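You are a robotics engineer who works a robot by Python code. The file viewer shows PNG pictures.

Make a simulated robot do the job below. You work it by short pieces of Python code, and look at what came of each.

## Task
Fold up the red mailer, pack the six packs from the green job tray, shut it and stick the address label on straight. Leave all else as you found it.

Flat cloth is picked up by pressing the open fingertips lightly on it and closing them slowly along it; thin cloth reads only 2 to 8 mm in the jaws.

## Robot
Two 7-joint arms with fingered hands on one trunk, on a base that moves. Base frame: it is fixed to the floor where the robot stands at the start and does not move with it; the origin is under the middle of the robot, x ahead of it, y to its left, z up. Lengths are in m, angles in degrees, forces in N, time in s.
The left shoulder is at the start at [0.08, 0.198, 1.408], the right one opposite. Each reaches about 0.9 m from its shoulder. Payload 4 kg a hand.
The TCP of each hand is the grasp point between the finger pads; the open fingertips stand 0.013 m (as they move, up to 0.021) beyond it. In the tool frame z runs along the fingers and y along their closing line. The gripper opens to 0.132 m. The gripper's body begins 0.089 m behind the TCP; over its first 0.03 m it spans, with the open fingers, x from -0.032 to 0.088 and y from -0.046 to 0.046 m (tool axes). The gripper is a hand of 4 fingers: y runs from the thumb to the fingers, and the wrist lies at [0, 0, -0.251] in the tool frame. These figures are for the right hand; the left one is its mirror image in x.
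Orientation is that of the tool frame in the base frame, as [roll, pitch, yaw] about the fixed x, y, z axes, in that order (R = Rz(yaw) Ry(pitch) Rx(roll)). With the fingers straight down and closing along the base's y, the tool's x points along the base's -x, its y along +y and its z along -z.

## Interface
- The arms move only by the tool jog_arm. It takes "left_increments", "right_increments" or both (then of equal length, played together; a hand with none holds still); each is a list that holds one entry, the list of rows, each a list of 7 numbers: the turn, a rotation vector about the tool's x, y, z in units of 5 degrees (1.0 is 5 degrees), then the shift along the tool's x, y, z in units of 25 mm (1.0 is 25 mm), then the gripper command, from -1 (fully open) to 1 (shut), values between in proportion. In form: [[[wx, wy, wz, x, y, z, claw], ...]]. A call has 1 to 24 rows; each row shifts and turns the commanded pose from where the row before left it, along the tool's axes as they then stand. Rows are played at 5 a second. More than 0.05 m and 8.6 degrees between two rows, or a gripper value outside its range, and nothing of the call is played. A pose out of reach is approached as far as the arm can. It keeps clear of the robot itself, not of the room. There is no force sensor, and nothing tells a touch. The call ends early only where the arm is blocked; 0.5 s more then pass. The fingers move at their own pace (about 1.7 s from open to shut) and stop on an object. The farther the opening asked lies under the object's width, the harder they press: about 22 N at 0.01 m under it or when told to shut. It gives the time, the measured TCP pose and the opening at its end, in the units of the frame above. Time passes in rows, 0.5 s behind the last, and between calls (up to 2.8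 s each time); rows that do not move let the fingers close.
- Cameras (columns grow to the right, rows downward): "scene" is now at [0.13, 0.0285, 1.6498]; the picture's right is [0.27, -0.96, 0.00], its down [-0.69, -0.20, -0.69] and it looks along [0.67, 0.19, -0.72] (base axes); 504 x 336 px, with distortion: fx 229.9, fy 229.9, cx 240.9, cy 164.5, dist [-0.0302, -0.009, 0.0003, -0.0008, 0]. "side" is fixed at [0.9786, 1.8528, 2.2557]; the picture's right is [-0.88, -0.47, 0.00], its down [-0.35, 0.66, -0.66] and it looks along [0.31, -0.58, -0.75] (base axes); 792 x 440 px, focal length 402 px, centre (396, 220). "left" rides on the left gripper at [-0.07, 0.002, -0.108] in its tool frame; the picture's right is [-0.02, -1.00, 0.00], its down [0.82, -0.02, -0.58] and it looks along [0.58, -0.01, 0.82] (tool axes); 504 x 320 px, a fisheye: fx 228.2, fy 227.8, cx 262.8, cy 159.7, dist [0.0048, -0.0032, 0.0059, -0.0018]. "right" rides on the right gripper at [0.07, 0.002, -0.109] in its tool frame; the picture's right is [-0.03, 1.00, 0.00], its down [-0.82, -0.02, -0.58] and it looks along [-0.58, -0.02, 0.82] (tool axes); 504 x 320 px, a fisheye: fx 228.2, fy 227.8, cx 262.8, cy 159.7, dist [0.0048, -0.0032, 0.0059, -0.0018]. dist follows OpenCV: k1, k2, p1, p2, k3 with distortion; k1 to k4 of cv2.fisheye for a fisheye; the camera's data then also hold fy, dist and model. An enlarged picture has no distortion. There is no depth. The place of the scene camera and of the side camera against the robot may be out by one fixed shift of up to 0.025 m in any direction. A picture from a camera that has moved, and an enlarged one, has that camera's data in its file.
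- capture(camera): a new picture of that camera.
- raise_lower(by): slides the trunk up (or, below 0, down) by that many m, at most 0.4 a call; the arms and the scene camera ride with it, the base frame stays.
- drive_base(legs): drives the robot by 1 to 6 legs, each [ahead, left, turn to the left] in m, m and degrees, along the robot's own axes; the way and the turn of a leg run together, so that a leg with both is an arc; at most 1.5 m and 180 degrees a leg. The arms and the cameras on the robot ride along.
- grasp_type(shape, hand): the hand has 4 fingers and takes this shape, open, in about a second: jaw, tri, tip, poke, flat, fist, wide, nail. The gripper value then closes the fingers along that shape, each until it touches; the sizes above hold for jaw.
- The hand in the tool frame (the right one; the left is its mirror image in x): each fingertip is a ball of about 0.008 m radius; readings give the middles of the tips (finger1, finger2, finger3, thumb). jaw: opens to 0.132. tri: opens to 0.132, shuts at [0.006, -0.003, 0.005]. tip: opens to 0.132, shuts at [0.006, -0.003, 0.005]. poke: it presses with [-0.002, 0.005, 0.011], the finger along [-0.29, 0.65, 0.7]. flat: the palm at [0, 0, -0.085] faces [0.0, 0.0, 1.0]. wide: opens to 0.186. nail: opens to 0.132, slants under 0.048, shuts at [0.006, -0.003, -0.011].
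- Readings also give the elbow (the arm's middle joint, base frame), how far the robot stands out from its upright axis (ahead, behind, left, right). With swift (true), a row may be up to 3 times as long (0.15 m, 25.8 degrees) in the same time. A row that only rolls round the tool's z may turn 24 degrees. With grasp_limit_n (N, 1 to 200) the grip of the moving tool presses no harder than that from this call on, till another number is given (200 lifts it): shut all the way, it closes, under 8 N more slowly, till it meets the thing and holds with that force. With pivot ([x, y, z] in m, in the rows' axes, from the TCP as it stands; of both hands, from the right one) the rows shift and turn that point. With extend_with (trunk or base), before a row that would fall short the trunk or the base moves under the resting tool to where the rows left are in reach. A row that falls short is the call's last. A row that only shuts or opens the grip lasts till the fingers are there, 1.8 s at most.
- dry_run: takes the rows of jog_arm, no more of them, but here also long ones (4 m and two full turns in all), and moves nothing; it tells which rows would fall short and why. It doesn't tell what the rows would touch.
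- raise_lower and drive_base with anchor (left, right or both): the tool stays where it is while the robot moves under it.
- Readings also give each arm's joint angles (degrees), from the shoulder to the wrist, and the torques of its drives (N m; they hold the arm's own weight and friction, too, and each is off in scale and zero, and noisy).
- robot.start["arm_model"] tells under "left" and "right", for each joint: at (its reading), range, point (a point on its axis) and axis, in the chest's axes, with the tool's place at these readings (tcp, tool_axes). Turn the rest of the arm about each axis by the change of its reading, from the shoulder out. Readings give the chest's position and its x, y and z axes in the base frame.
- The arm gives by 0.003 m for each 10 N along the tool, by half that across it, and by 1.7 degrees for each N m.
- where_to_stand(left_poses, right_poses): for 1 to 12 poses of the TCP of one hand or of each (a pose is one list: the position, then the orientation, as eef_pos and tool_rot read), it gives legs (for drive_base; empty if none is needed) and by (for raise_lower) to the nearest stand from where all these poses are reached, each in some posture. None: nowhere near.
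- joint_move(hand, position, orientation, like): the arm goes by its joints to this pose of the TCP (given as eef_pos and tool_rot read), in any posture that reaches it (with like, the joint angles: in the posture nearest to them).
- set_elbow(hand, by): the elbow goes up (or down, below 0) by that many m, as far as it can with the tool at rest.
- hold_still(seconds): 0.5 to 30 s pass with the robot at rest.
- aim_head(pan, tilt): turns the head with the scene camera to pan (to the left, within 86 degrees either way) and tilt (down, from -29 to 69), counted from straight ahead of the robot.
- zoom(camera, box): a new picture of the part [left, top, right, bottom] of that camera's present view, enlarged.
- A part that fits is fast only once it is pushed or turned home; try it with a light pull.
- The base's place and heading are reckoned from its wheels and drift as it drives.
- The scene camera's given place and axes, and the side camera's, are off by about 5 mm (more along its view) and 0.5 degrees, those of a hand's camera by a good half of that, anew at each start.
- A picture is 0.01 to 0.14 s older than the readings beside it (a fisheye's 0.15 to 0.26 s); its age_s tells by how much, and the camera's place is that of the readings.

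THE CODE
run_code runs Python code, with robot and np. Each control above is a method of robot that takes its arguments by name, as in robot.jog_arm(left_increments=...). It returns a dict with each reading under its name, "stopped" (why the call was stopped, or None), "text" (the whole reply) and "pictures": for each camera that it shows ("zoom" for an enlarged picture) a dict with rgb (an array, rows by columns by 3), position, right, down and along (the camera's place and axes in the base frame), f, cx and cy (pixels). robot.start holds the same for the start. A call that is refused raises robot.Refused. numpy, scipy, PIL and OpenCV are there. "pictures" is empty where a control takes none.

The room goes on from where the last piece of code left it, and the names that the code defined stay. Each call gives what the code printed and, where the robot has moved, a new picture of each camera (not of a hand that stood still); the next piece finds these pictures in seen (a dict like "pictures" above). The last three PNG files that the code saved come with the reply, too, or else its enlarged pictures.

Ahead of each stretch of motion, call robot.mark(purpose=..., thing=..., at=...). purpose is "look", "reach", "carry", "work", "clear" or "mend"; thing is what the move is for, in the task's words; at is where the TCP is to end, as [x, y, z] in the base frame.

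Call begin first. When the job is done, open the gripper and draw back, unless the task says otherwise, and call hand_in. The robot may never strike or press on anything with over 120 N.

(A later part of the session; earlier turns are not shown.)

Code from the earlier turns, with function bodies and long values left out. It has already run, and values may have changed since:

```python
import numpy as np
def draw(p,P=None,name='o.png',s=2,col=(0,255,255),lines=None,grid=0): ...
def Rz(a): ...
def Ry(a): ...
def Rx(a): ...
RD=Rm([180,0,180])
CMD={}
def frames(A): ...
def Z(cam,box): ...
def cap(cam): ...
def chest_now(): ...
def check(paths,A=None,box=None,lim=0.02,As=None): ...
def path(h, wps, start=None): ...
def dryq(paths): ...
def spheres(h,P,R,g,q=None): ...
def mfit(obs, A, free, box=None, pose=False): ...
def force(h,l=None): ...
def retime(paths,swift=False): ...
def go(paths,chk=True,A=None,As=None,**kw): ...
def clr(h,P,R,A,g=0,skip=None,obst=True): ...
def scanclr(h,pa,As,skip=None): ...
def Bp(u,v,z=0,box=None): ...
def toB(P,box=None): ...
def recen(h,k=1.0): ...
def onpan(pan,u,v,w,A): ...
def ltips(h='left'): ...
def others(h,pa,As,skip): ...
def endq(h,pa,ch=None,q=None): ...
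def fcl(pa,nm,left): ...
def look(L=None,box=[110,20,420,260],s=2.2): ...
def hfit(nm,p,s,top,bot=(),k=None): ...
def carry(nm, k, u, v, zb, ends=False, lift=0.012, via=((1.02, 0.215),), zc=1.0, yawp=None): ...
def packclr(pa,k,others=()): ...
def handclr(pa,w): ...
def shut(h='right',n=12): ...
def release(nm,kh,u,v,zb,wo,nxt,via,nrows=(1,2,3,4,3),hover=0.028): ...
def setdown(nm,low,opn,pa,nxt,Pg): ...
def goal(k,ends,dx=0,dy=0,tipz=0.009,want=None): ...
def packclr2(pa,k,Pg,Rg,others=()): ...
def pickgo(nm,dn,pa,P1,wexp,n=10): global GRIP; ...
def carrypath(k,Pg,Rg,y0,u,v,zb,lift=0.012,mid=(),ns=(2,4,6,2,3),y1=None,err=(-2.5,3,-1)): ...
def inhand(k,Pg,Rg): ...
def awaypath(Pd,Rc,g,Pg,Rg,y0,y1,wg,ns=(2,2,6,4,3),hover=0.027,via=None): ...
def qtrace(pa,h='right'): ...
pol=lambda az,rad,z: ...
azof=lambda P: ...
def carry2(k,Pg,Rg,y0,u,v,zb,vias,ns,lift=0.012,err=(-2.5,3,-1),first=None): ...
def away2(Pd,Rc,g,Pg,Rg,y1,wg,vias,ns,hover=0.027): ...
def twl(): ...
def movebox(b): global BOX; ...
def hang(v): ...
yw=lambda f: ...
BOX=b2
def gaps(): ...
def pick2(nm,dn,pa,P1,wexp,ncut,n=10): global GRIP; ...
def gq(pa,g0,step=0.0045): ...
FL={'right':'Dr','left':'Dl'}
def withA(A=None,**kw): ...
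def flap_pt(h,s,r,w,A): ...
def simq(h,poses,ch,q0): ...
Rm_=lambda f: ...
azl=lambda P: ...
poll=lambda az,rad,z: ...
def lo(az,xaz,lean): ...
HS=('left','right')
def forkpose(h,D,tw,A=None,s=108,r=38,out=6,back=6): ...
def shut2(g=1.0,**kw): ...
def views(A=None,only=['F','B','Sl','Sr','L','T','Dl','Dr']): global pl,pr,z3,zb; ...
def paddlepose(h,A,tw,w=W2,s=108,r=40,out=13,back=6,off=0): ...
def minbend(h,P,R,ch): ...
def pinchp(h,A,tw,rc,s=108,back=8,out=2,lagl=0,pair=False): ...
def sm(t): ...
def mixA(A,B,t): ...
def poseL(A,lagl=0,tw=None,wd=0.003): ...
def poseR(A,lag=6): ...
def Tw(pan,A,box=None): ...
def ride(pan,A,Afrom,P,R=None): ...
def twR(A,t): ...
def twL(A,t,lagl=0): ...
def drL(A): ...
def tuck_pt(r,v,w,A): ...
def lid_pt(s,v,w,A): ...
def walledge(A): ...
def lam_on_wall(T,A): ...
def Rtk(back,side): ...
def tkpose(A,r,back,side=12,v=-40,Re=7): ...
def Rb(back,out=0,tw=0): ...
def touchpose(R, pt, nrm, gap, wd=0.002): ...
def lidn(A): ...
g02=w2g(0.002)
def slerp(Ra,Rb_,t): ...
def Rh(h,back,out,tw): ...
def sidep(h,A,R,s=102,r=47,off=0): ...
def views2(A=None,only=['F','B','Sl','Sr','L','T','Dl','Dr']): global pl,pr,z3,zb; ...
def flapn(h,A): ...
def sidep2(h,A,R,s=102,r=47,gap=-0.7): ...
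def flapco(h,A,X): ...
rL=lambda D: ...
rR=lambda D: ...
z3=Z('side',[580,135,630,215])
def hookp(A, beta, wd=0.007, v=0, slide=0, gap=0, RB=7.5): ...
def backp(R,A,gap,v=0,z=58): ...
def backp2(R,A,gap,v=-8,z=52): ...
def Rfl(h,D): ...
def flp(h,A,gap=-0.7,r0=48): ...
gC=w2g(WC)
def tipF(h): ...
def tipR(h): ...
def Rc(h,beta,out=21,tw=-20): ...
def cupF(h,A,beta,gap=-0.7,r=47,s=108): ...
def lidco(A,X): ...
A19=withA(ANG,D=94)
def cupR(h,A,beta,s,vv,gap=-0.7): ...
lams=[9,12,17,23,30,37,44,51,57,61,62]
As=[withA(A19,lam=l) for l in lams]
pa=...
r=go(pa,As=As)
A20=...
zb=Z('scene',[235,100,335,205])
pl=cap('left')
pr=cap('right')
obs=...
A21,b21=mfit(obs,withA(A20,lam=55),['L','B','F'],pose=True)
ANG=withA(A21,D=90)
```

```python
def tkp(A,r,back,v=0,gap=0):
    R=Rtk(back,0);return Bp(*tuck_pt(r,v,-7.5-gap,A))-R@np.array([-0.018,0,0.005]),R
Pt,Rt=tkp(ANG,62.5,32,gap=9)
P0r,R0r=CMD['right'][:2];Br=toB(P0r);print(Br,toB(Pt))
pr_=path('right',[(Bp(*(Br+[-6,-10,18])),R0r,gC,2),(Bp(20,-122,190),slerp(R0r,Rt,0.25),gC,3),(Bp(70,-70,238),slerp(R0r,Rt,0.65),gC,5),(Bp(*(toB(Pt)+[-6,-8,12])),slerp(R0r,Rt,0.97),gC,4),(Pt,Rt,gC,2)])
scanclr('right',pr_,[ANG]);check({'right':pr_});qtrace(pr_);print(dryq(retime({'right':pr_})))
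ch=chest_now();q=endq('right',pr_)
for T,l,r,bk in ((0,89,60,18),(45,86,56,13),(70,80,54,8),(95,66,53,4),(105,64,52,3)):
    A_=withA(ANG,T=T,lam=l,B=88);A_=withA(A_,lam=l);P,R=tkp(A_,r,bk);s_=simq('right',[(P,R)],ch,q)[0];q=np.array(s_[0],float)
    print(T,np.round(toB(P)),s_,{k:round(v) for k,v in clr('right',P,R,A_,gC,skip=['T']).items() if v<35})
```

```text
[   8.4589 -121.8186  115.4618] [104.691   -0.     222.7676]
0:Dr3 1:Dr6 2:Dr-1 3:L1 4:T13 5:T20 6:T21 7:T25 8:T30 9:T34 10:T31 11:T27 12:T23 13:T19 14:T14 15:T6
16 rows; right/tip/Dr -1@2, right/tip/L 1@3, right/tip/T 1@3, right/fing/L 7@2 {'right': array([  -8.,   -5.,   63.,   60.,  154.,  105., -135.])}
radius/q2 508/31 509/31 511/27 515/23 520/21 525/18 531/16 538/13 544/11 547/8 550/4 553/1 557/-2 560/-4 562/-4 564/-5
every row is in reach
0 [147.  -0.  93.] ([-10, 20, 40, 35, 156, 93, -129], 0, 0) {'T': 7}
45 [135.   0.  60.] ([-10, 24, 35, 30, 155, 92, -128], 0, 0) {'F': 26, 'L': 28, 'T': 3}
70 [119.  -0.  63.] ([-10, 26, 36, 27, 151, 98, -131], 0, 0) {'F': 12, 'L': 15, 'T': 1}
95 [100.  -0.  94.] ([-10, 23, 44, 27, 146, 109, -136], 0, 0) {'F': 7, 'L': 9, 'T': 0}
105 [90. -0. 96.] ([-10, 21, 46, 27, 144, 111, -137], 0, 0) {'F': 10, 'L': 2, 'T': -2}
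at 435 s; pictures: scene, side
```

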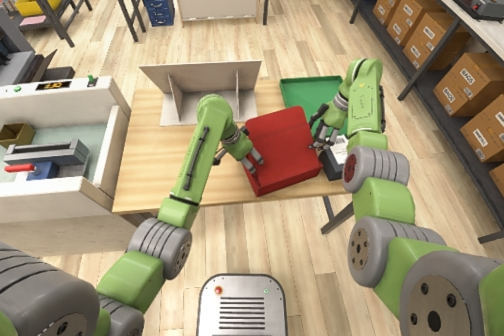

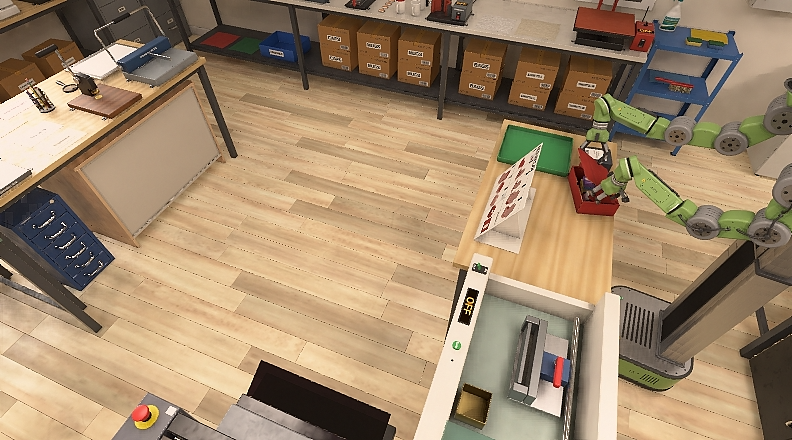

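```python
pr_=path('right',[(Bp(*(Br+[-6,-16,20])),R0r,gC,2),(Bp(12,-140,194),slerp(R0r,Rt,0.2),gC,3),(Bp(66,-78,240),slerp(R0r,Rt,0.63),gC,5),(Bp(*(toB(Pt)+[-6,-8,12])),slerp(R0r,Rt,0.97),gC,4),(Pt,Rt,gC,2)])
scanclr('right',pr_,[ANG])
robot.mark(purpose='reach',thing='tuck flap of the red mailer',at=Pt.tolist())
r=go({'right':pr_})
def tuckco(A,X):
    q=np.linalg.inv(frames(A)['T'])@np.r_[X,1];return np.round([-q[0]-308,q[1],q[2]],1)
if r:
    views2(ANG);print([tuckco(ANG,t) for t in ltips('right')]);print([lidco(ANG,t) for t in ltips('left')])
```

```text
0:L5 1:Dr12 2:L8 3:L11 4:T23 5:T29 6:T35 7:T32 8:T33 9:T36 10:T34 11:T29 12:T24 13:T19 14:T13 15:T6
16 rows; right/tip/L 5@0, right/tip/T 6@15, right/tip/Dr 6@0 {'right': array([  -8.,   -5.,   64.,   59.,  154.,  105., -135.])}
right B [103.1   0.5 223. ] err [-1.6  0.5  0.2] [ 0.3 -0.1 -0.3] w 0.0487 q [-7.3, -5.8, 63.9, 60.6, 153.8, 105.6, -134.8] elb [-310.   68.  323.]
[array([ 97.4, -32.1, -15.8]), array([ 61.4, -32.3, -16.6]), array([ 61.7,  33.4, -16.9]), array([ 97.8,  34. , -15.9])]
[array([ 63.2, 128.8,  -8.3]), array([79.9, 96.3, -7.9]), array([124.4, 118.6,  35.5]), array([107.4, 150.4,  36.1])]
at 440 s; pictures: scene, right, side, a.png, b.png, c.png
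```

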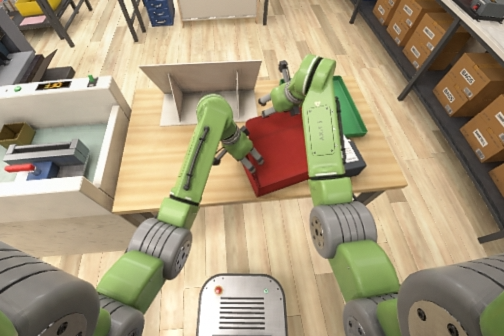

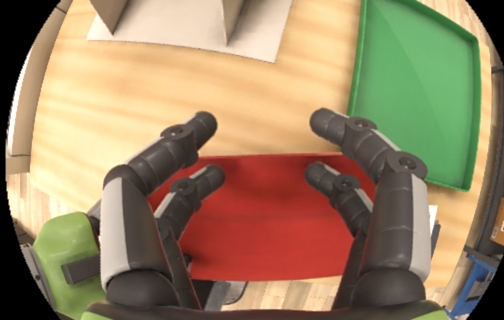

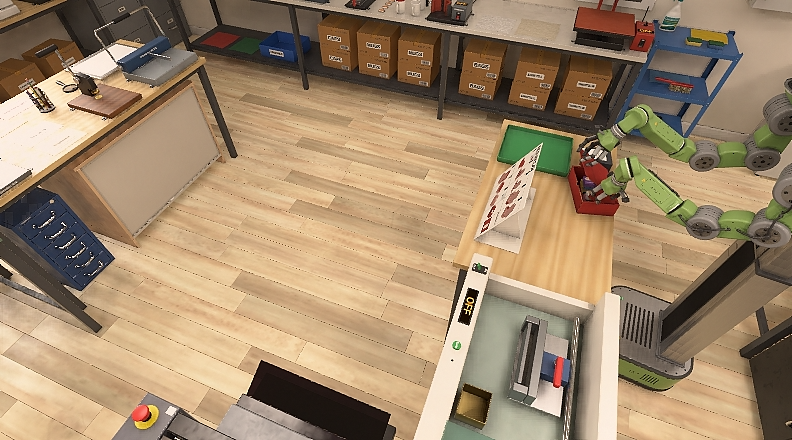

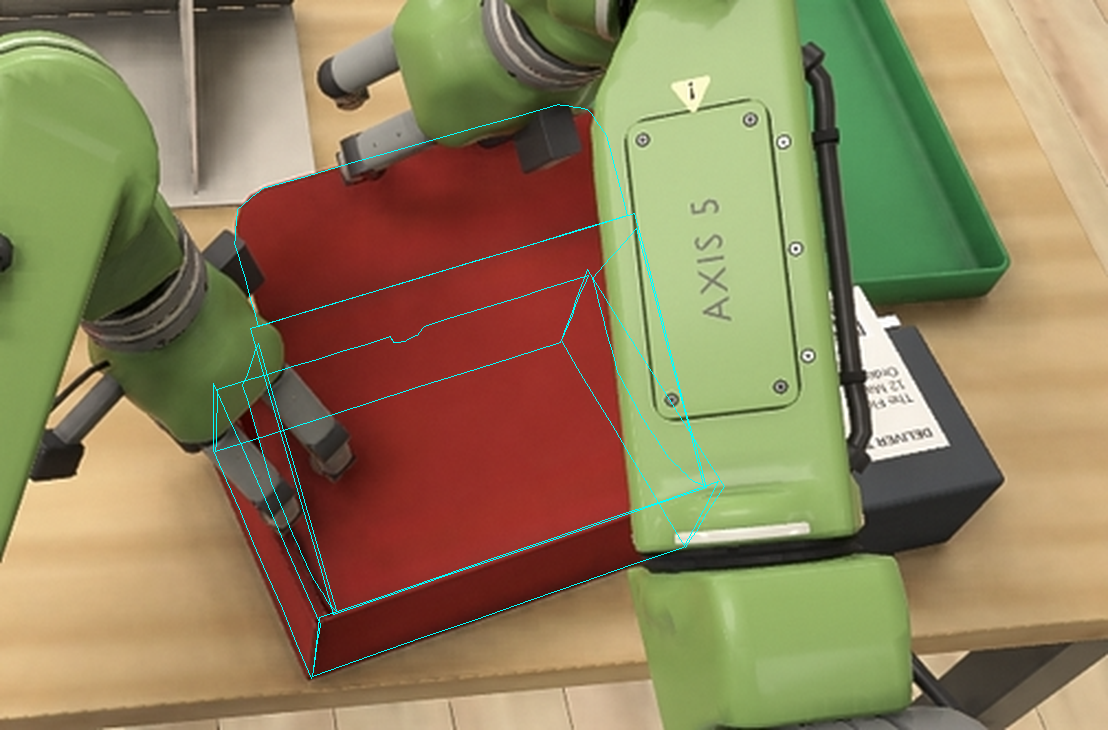

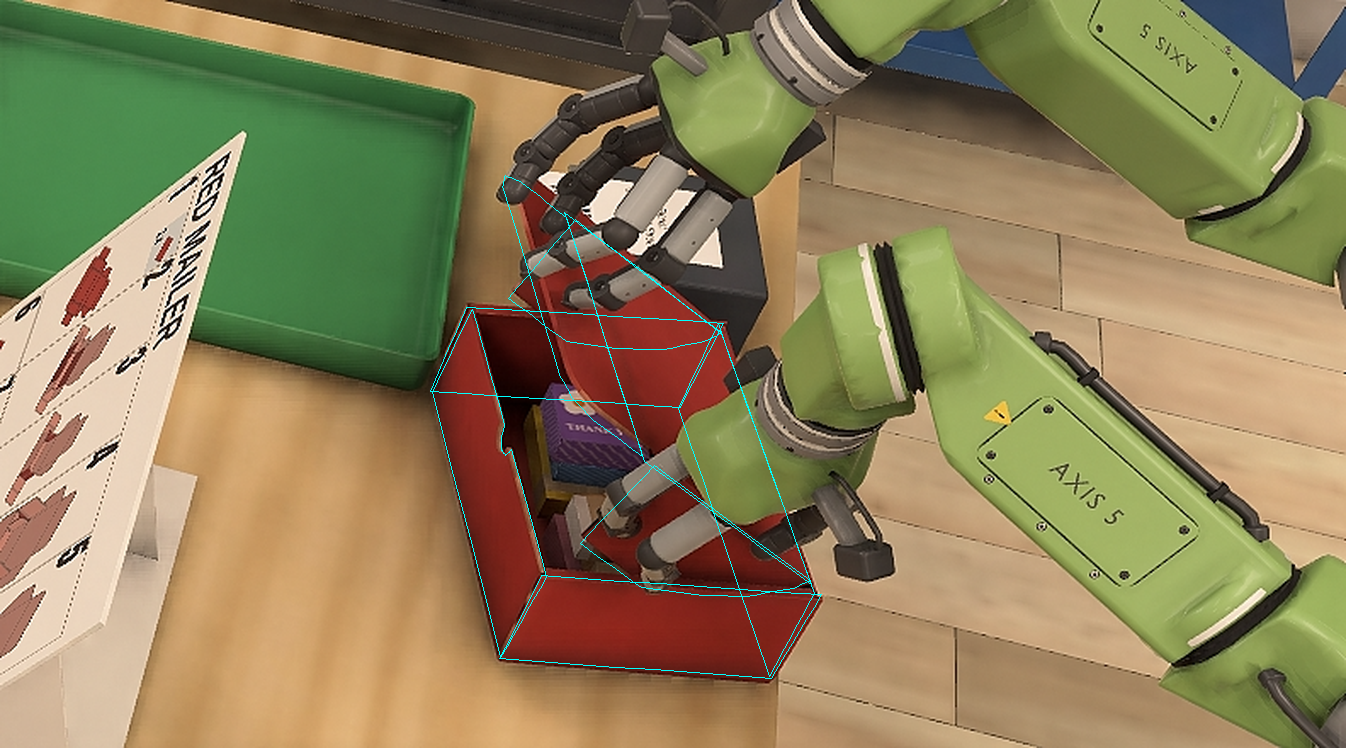

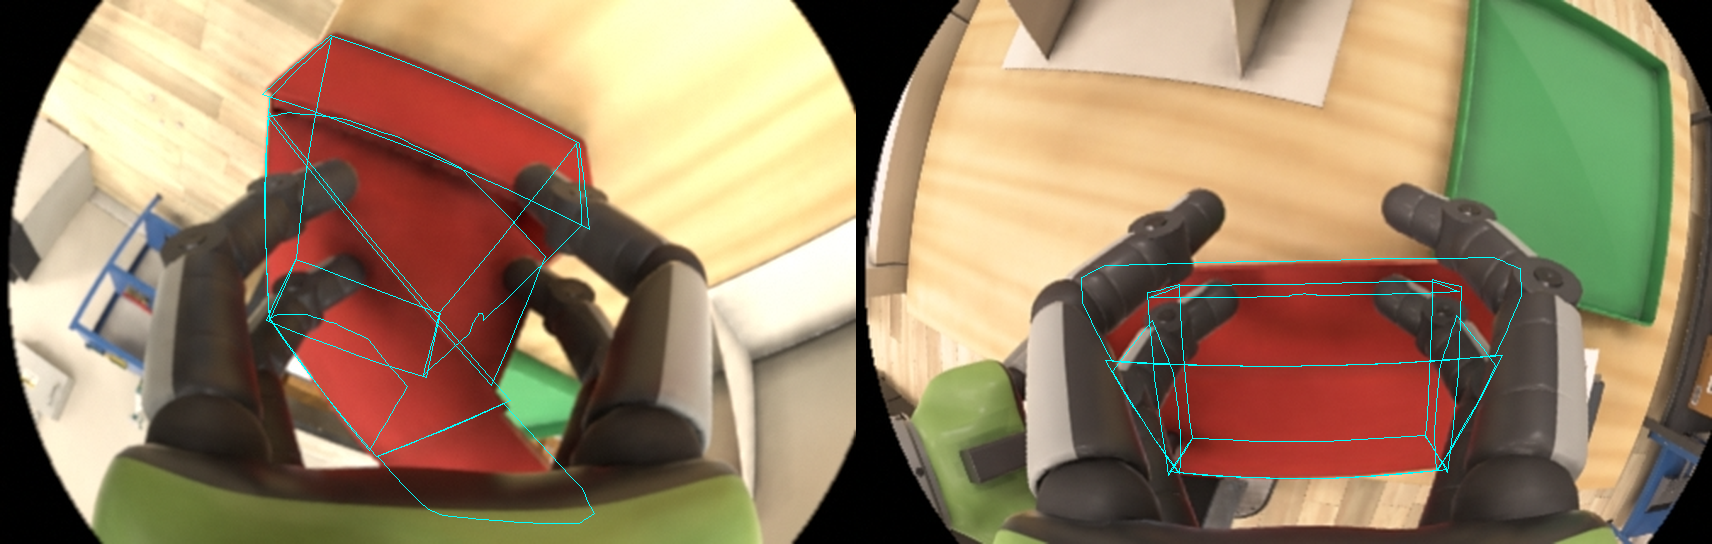

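```python
recen('right')
RBk=Rz(BOX['a'])@Ry(-14)@Rx(-46)@Rz(90)@Rz(90)@RD
print(np.round(Rz(-BOX['a'])@RBk,2))
def backp3(A,gap,v=0,z=58): return Bp(*onpan('B',-80-z,v,-1.5-7.5-gap,A))-RBk@np.array([0.018,0,0.004])
AB=withA(ANG,B=88);AB=withA(AB,lam=85)
Pb=backp3(AB,4);print(toB(Pb))
P0l,R0l=CMD['left'][:2];Bl=toB(P0l)
pl_=path('left',[(P0l,R0l,gC,2),(Bp(*(Bl+[-8,18,18])),R0l,gC,2),(Bp(-50,130,142),slerp(R0l,RBk,0.3),g02,3),(Bp(-112,62,112),slerp(R0l,RBk,0.7),g02,4),(Bp(*(toB(Pb)+[-10,10,10])),slerp(R0l,RBk,0.97),g02,3),(Pb,RBk,g02,2)])
pl_=[(P,R,gC if i<4 else g02) for i,(P,R,g) in enumerate(pl_)]
lamR=[55,55.5,57,60,64,68,72,76,80,83.5,86,87.5,88]
As=[withA(ANG,lam=l,T=0) for l in lamR]
pr_=[(*tkp(withA(A_,T=0 if i<2 else 2),62-2.5*(l-55)/33,np.interp(l,[55,88],[32,18]),gap=3 if i==0 else 0),gC) for i,(l,A_) in enumerate(zip(lamR,As))]
scanclr('left',pl_,As);pa={'left':pl_,'right':pr_};check(pa,As=As);qtrace(pl_,'left');print(dryq(retime(pa)))
ql=endq('left',pl_);X1,r1,_=spheres('left',Pb,RBk,g02,ql);q=endq('right',pr_)
for T,l,r,bk in ((0,89,60,18),(70,80,54,8),(105,64,52,3)):
    A_=withA(AB,T=T,lam=l);P,R=tkp(A_,r,bk);q=np.array(simq('right',[(P,R)],ch,q)[0][0],float);X2,r2,_=spheres('right',P,R,gC,q)
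    print(round(1000*(np.linalg.norm(X1[:,None]-X2[None],axis=2)-r1[:,None]-r2[None]).min()),{k:round(v) for k,v in clr('left',Pb,RBk,A_,g02).items() if v<30})
```

```text
[[ 0.97 -0.17  0.17]
 [-0.   -0.69 -0.72]
 [ 0.24  0.7  -0.67]]
[-112.1544    2.8774   54.8874]
0:L-5 1:L-4 2:Dl5 3:Dl15 4:L19 5:L33 6:L43 7:Sl44 8:Sl38 9:L38 10:B30 11:L20 12:L15 13:B15 14:B11 15:B5
16 rows; right/tip/T -5@2, left/tip/L -5@0, left/tip/Dl -3@0, left/tip/B 5@15, left/fing/B 6@15, left/fing/Dl 7@1 {'left': array([-40., -24.,  41.,  75.,  31., -56., -26.]), 'right': array([ -10.,   22.,   39.,   34.,  156.,   93., -128.])}
radius/q2 471/-8 471/-8 464/-10 452/-12 442/-17 432/-22 427/-26 427/-29 431/-31 440/-32 452/-32 466/-31 482/-28 492/-27 499/-25 506/-24
every row is in reach
72 {'B': 1, 'L': 4, 'Dl': 27}
75 {'B': 1, 'L': 4, 'Dl': 27}
83 {'B': 1, 'L': 4, 'Dl': 26}
at 440 s; pictures: scene, side
```

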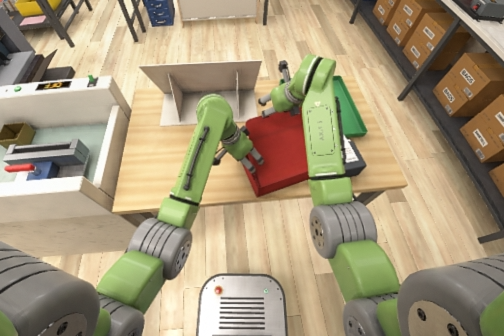

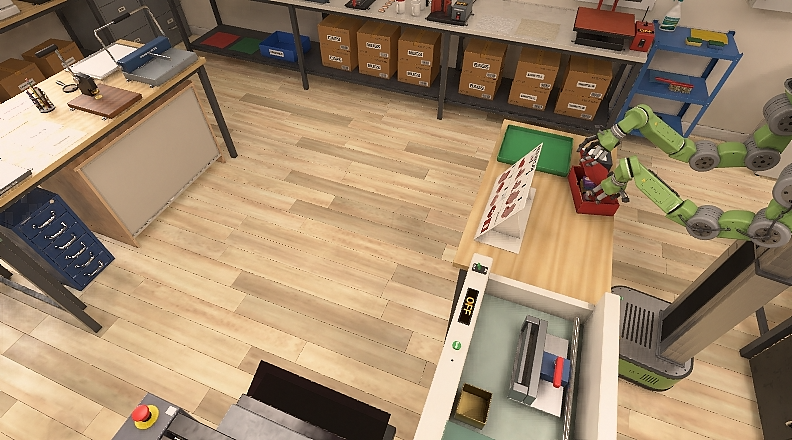

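```python
pr_=[(*tkp(withA(A_,T=0 if i<2 else 2),61-2.3*(l-55)/33,np.interp(l,[55,88],[32,18]),gap=3 if i==0 else 0),gC) for i,(l,A_) in enumerate(zip(lamR,As))]
pa={'left':pl_,'right':pr_}
robot.mark(purpose='work',thing='lid of the red mailer',at=pr_[-1][0].tolist())
r=go(pa,chk=False)
if r:
    A22=withA(As[-1],T=2);views2(A22);print([tuckco(A22,t) for t in ltips('right')]);print(ltips('left'))
```

```text
left B [-114.7    4.9   58.7] err [-2.5  2.   3.8] [ 0.  -0.1  0. ] w 0.0001 q [-41.0, -24.9, 42.4, 76.2, 29.8, -55.9, -24.9] elb [-305.  457.  245.]
right B [152.6  -0.2  94.4] err [ 1.2 -0.2 -0.3] [-0.1 -0.2  0. ] w 0.0492 q [-10.1, 20.8, 40.4, 34.4, 155.5, 92.8, -128.6] elb [-231.   58.  343.]
[array([ 94.4, -32.7, -18.6]), array([ 60.5, -33.2,  -6.4]), array([60.3, 32.5, -6.7]), array([ 94.4,  33.4, -18.5])]
[[-132.6   -2.6   54.9]
 [ -97.8   -3.1   64.7]
 [ -95.8    4.1   57.7]
 [-130.9    4.    48.3]]
at 444 s; pictures: scene, right, left, side, a.png, b.png, c.png
```

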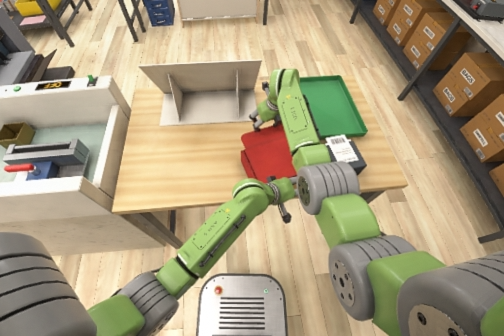

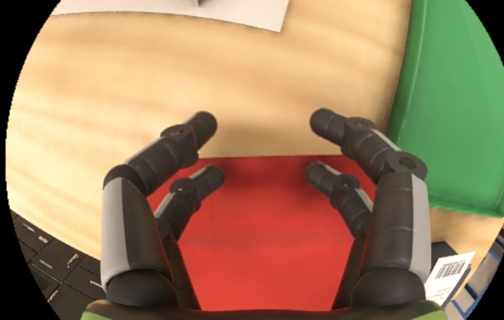

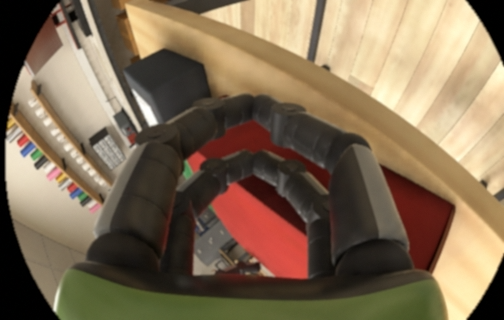

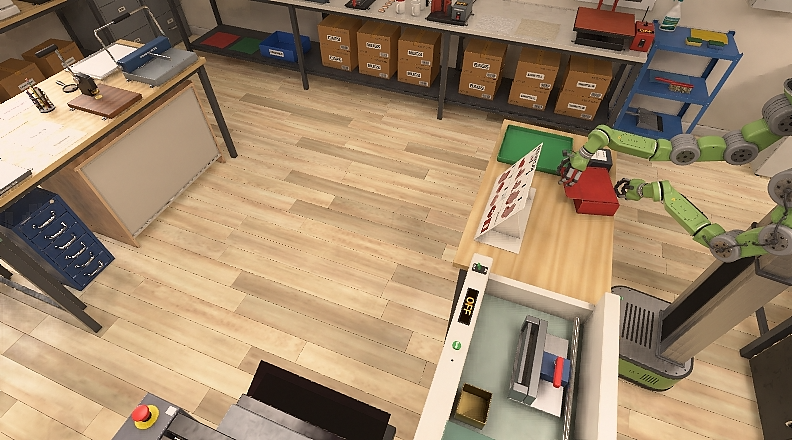

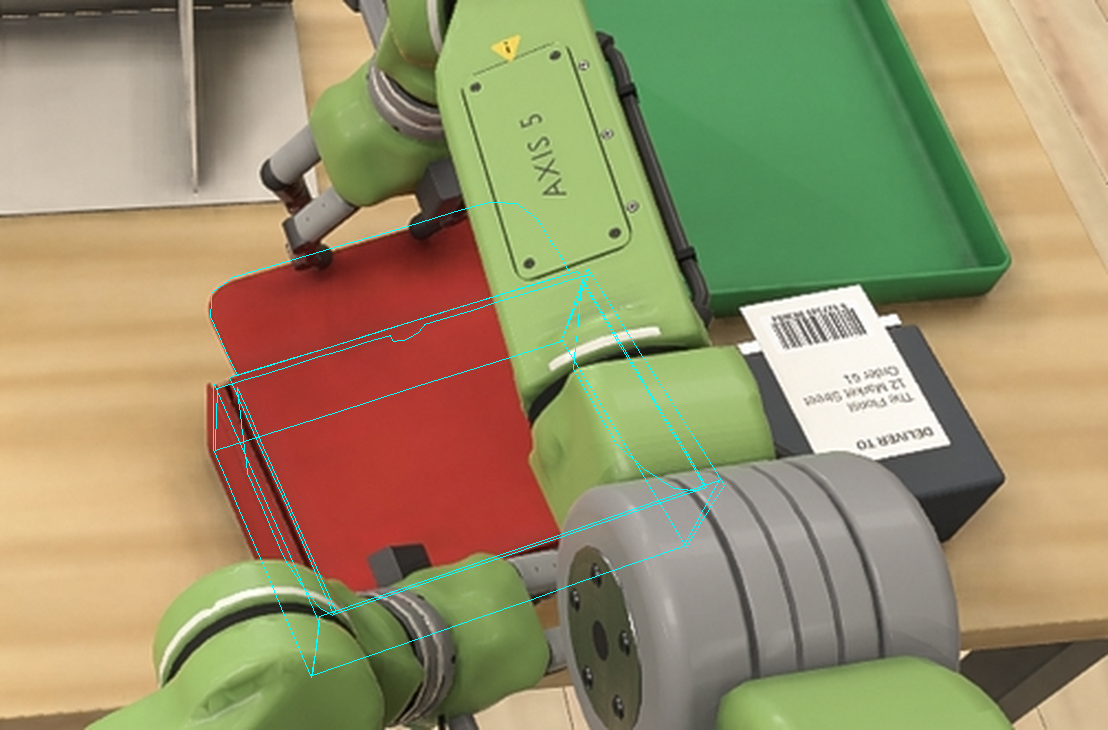

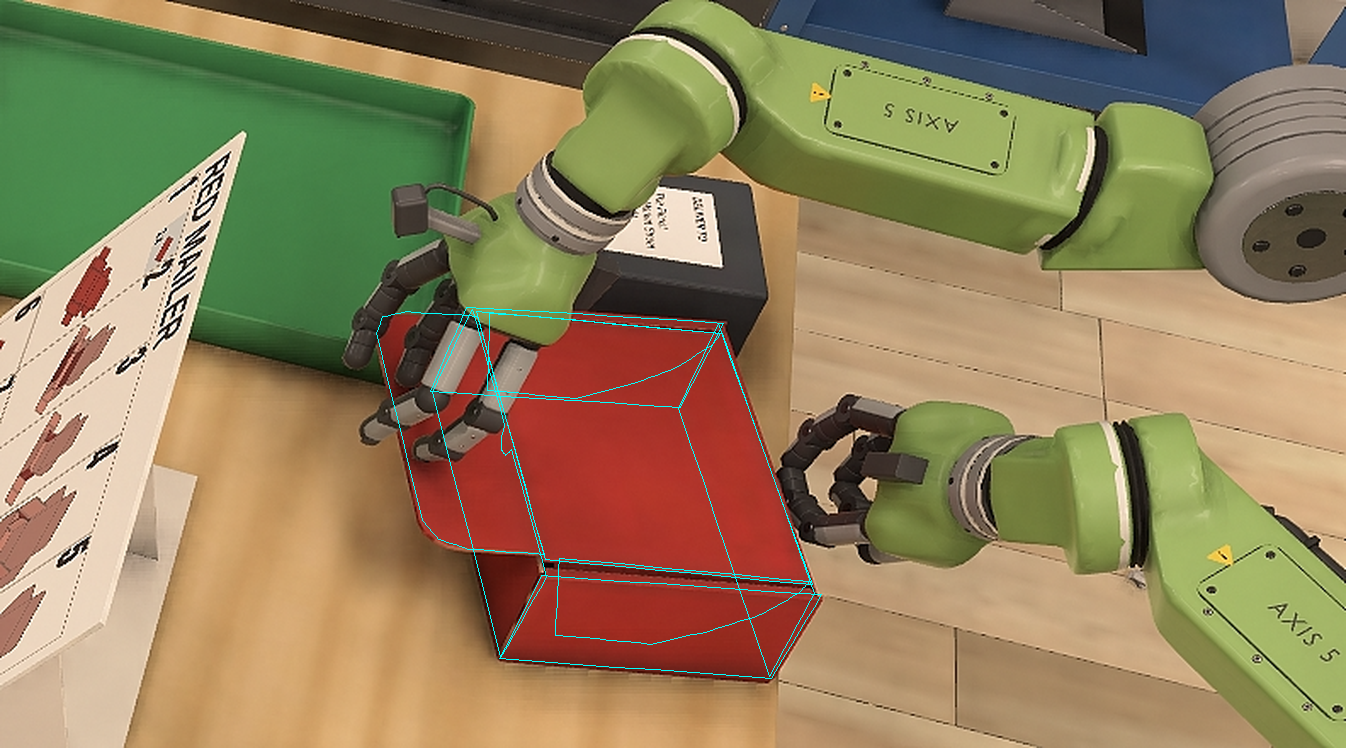

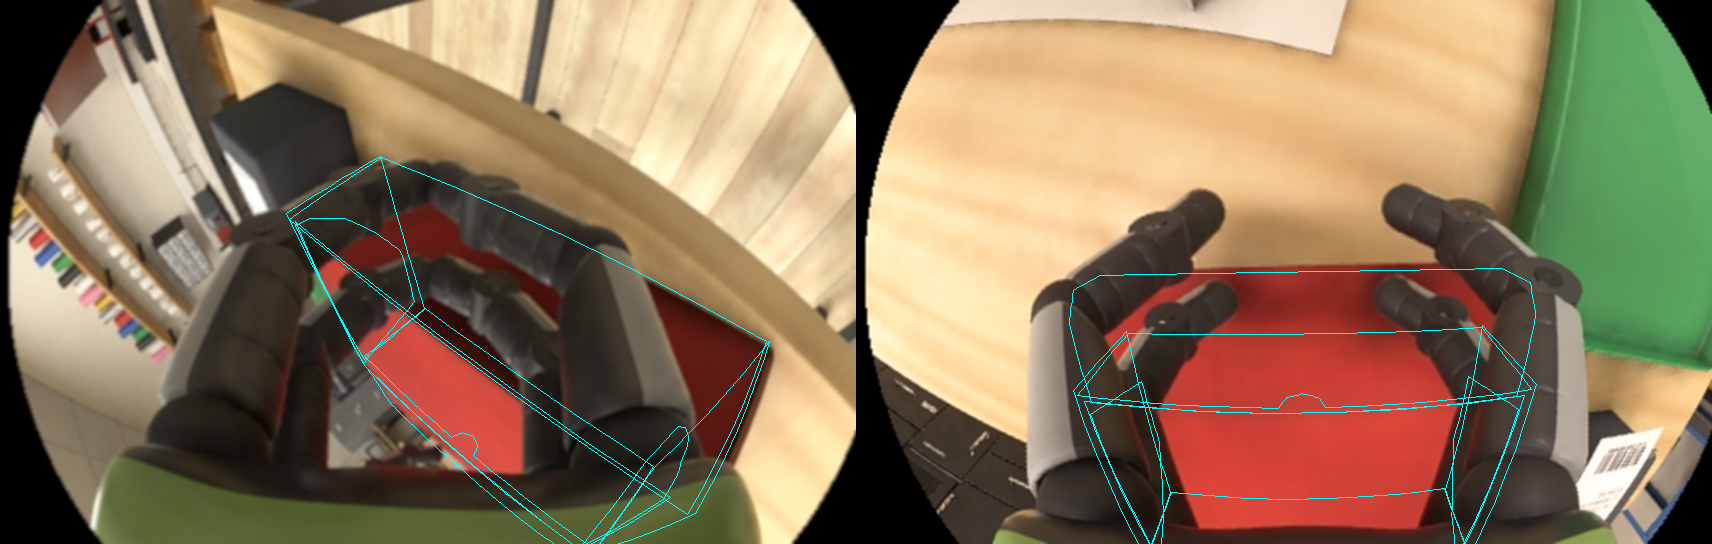

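```python
ANG=A22
recen('left');recen('right')
Pl2=CMD['left'][0]+Rz(BOX['a'])@np.array([0.005,0,-0.002])
Ts=[6,13,22,32,42,52,61,68,72]
As=[];pr_=[]
for T in Ts:
    A_=withA(ANG,B=np.interp(T,[0,30,72],[92,92,89]),T=T);l=lam_on_wall(T,A_);A_=withA(A_,lam=l[0]);As.append(A_)
    bk=np.interp(T,[0,72],[18,8]);r_=60.5-7*np.radians(l[0]+T-90-(18-bk))
    pr_.append((*tkp(A_,r_,bk,gap=-1.5),gC));print(T,np.round(l,1),round(r_,1),np.round(toB(pr_[-1][0]),1))
pl_=path('left',[(Pl2,CMD['left'][1],g02,2)])
others('right',pr_,As,['T'])
robot.mark(purpose='work',thing='tuck flap of the red mailer',at=pr_[-1][0].tolist())
r=go({'left':pl_,'right':pr_},chk=False)
if r:
    A23=As[-1];views2(A23);print([tuckco(A23,t) for t in ltips('right')]);print(ltips('left'),force('left'))
```

```text
6 [89.5  2.1] 59.9 [152.9   0.   83. ]
13 [89.4  2.3] 59.2 [151.8   0.   76. ]
22 [89.3  2.6] 58.3 [149.3   0.   67.4]
32 [89.   3.2] 57.2 [144.8   0.   58.9]
42 [88.5  5. ] 56.3 [138.5  -0.   52.5]
52 [87.6  7.6] 55.3 [131.3  -0.   48.4]
61 [86.3 11.1] 54.5 [124.5  -0.   47.2]
68 [84.7 15.4] 54.0 [119.2  -0.   48.6]
72 [83.5 18.7] 53.7 [116.2  -0.   50.6]
0:L47 1:L44 2:L40 3:L34 4:F27 5:F20 6:F14 7:F10 8:F8
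left B [-110.5    4.6   57.5] err [-0.8 -0.3  0.8] [-0.1  0.1  0.1] w 0.0001 q [-40.3, -24.4, 42.1, 75.7, 30.4, -55.8, -25.6] elb [-302.  453.  245.]
right B [120.4  -0.2  52.8] err [ 4.2 -0.2  2.2] [ 0.2 -0.8 -0.4] w 0.0497 q [-10.1, 25.1, 36.0, 27.9, 152.5, 96.2, -129.5] elb [-220.   55.  345.]
[array([ 63.6, -32.8, -45.4]), array([ 53.7, -33.5, -11. ]), array([ 53.9,  32.8, -10.9]), array([ 63.6,  33.3, -46. ])]
[[-128.4   -3.    53.8]
 [ -93.6   -3.4   63.5]
 [ -91.8    3.4   56. ]
 [-126.7    3.6   47.1]] [ 6.6 -1.7  0.2]
at 446 s; pictures: scene, right, left, side, a.png, b.png, c.png
```

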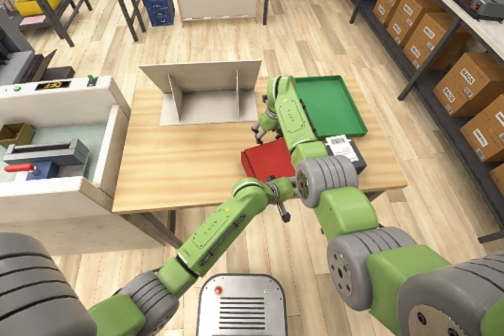

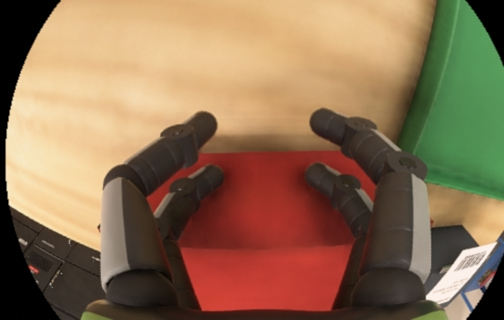

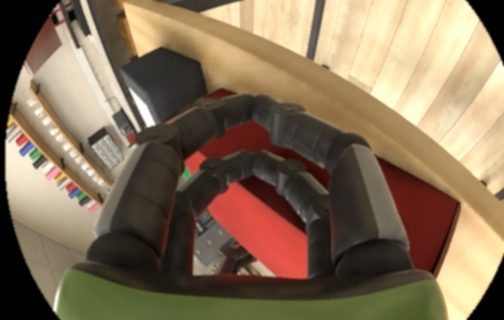

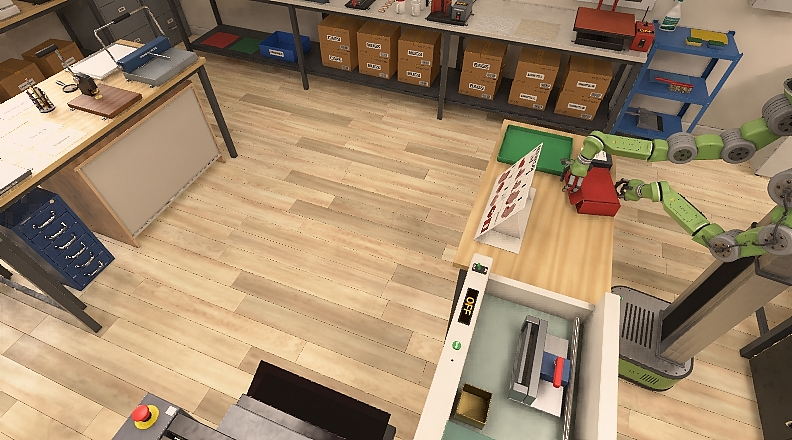

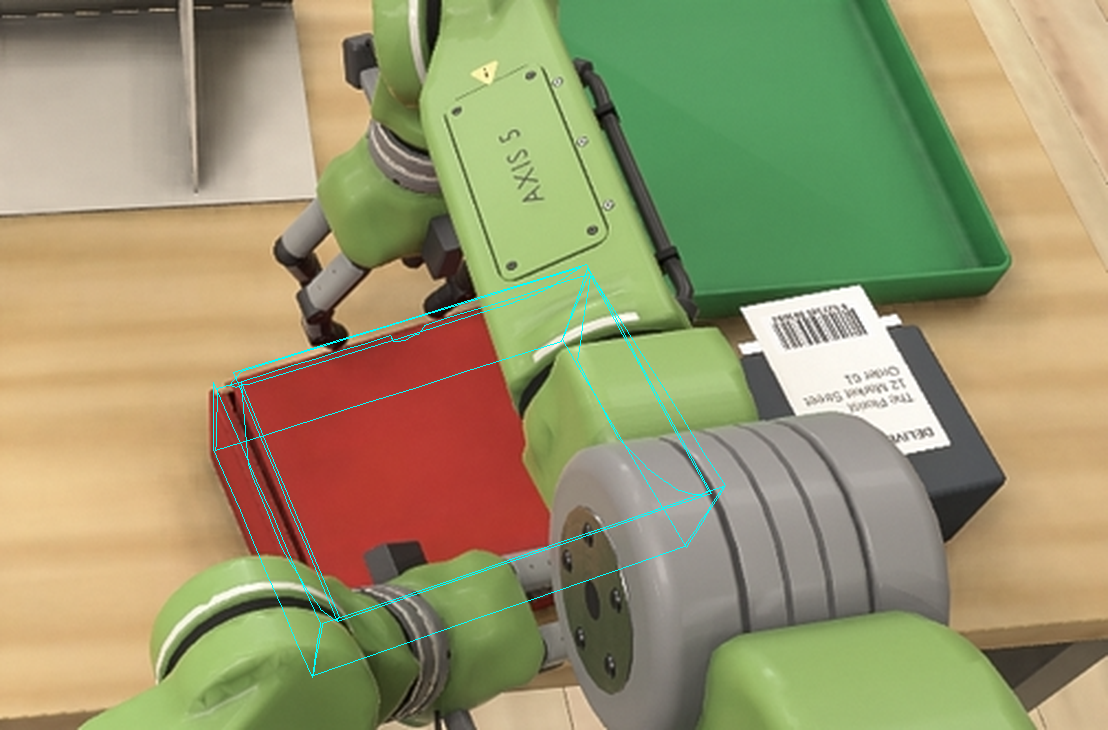

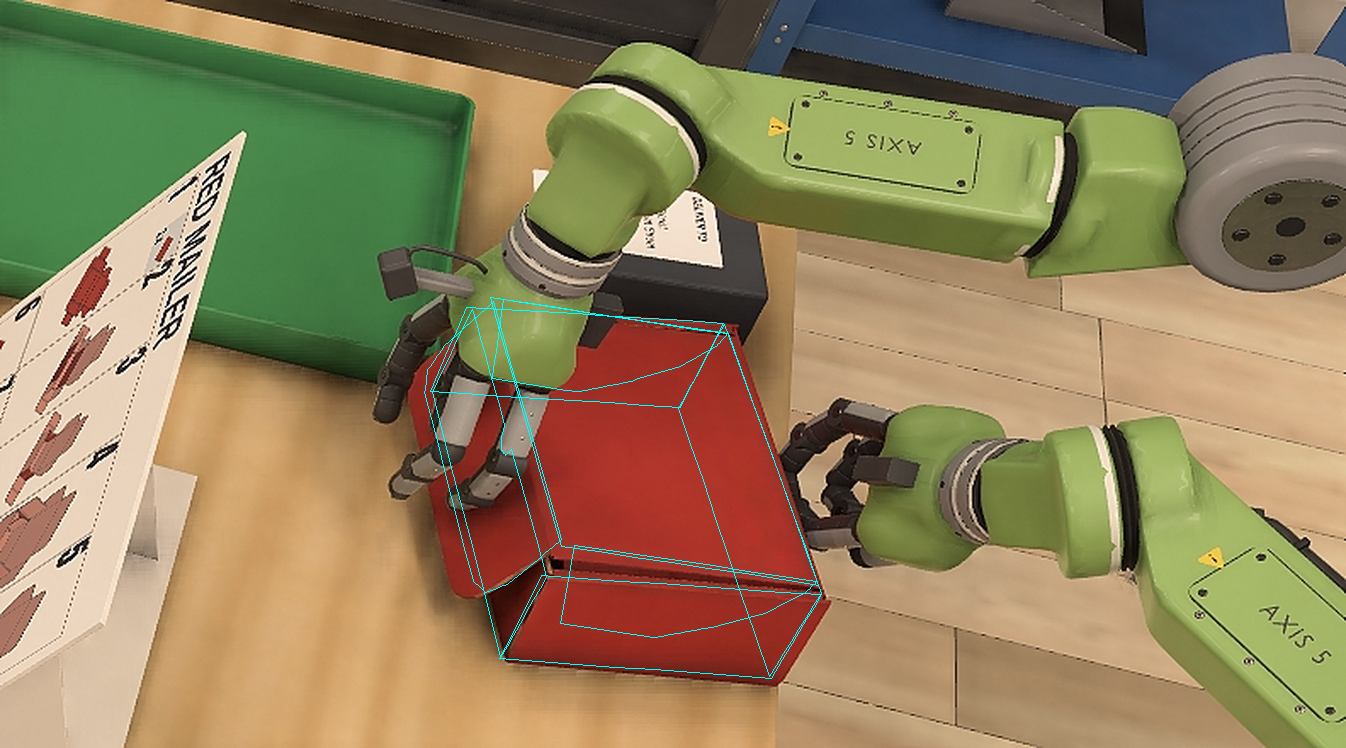

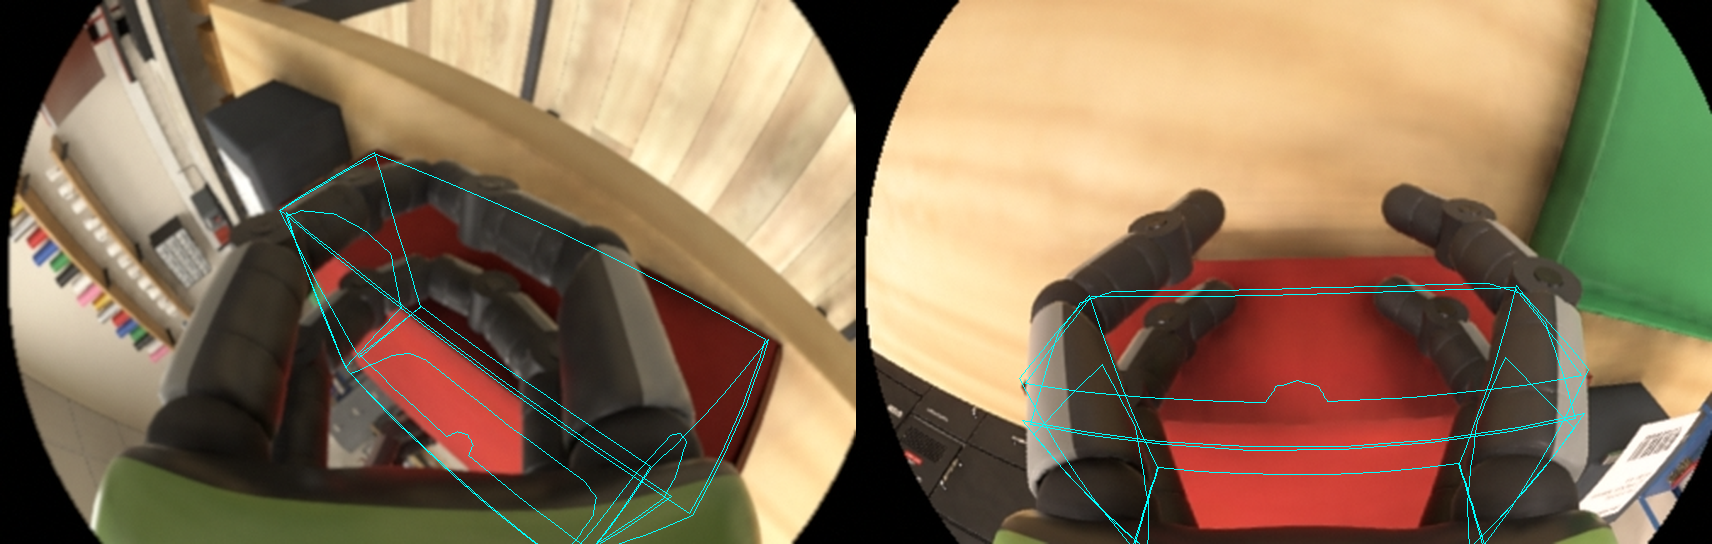

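```python
zd=Z('side',[578,180,628,220]);draw(zd,None,'a.png',1.9)
pr=cap('right');draw(pr,None,'b.png',2.6)
zc=Z('scene',[235,135,285,185]);draw(zc,None,'c.png',2.4)
```

```text
at 446 s; pictures: a.png, b.png, c.png
```

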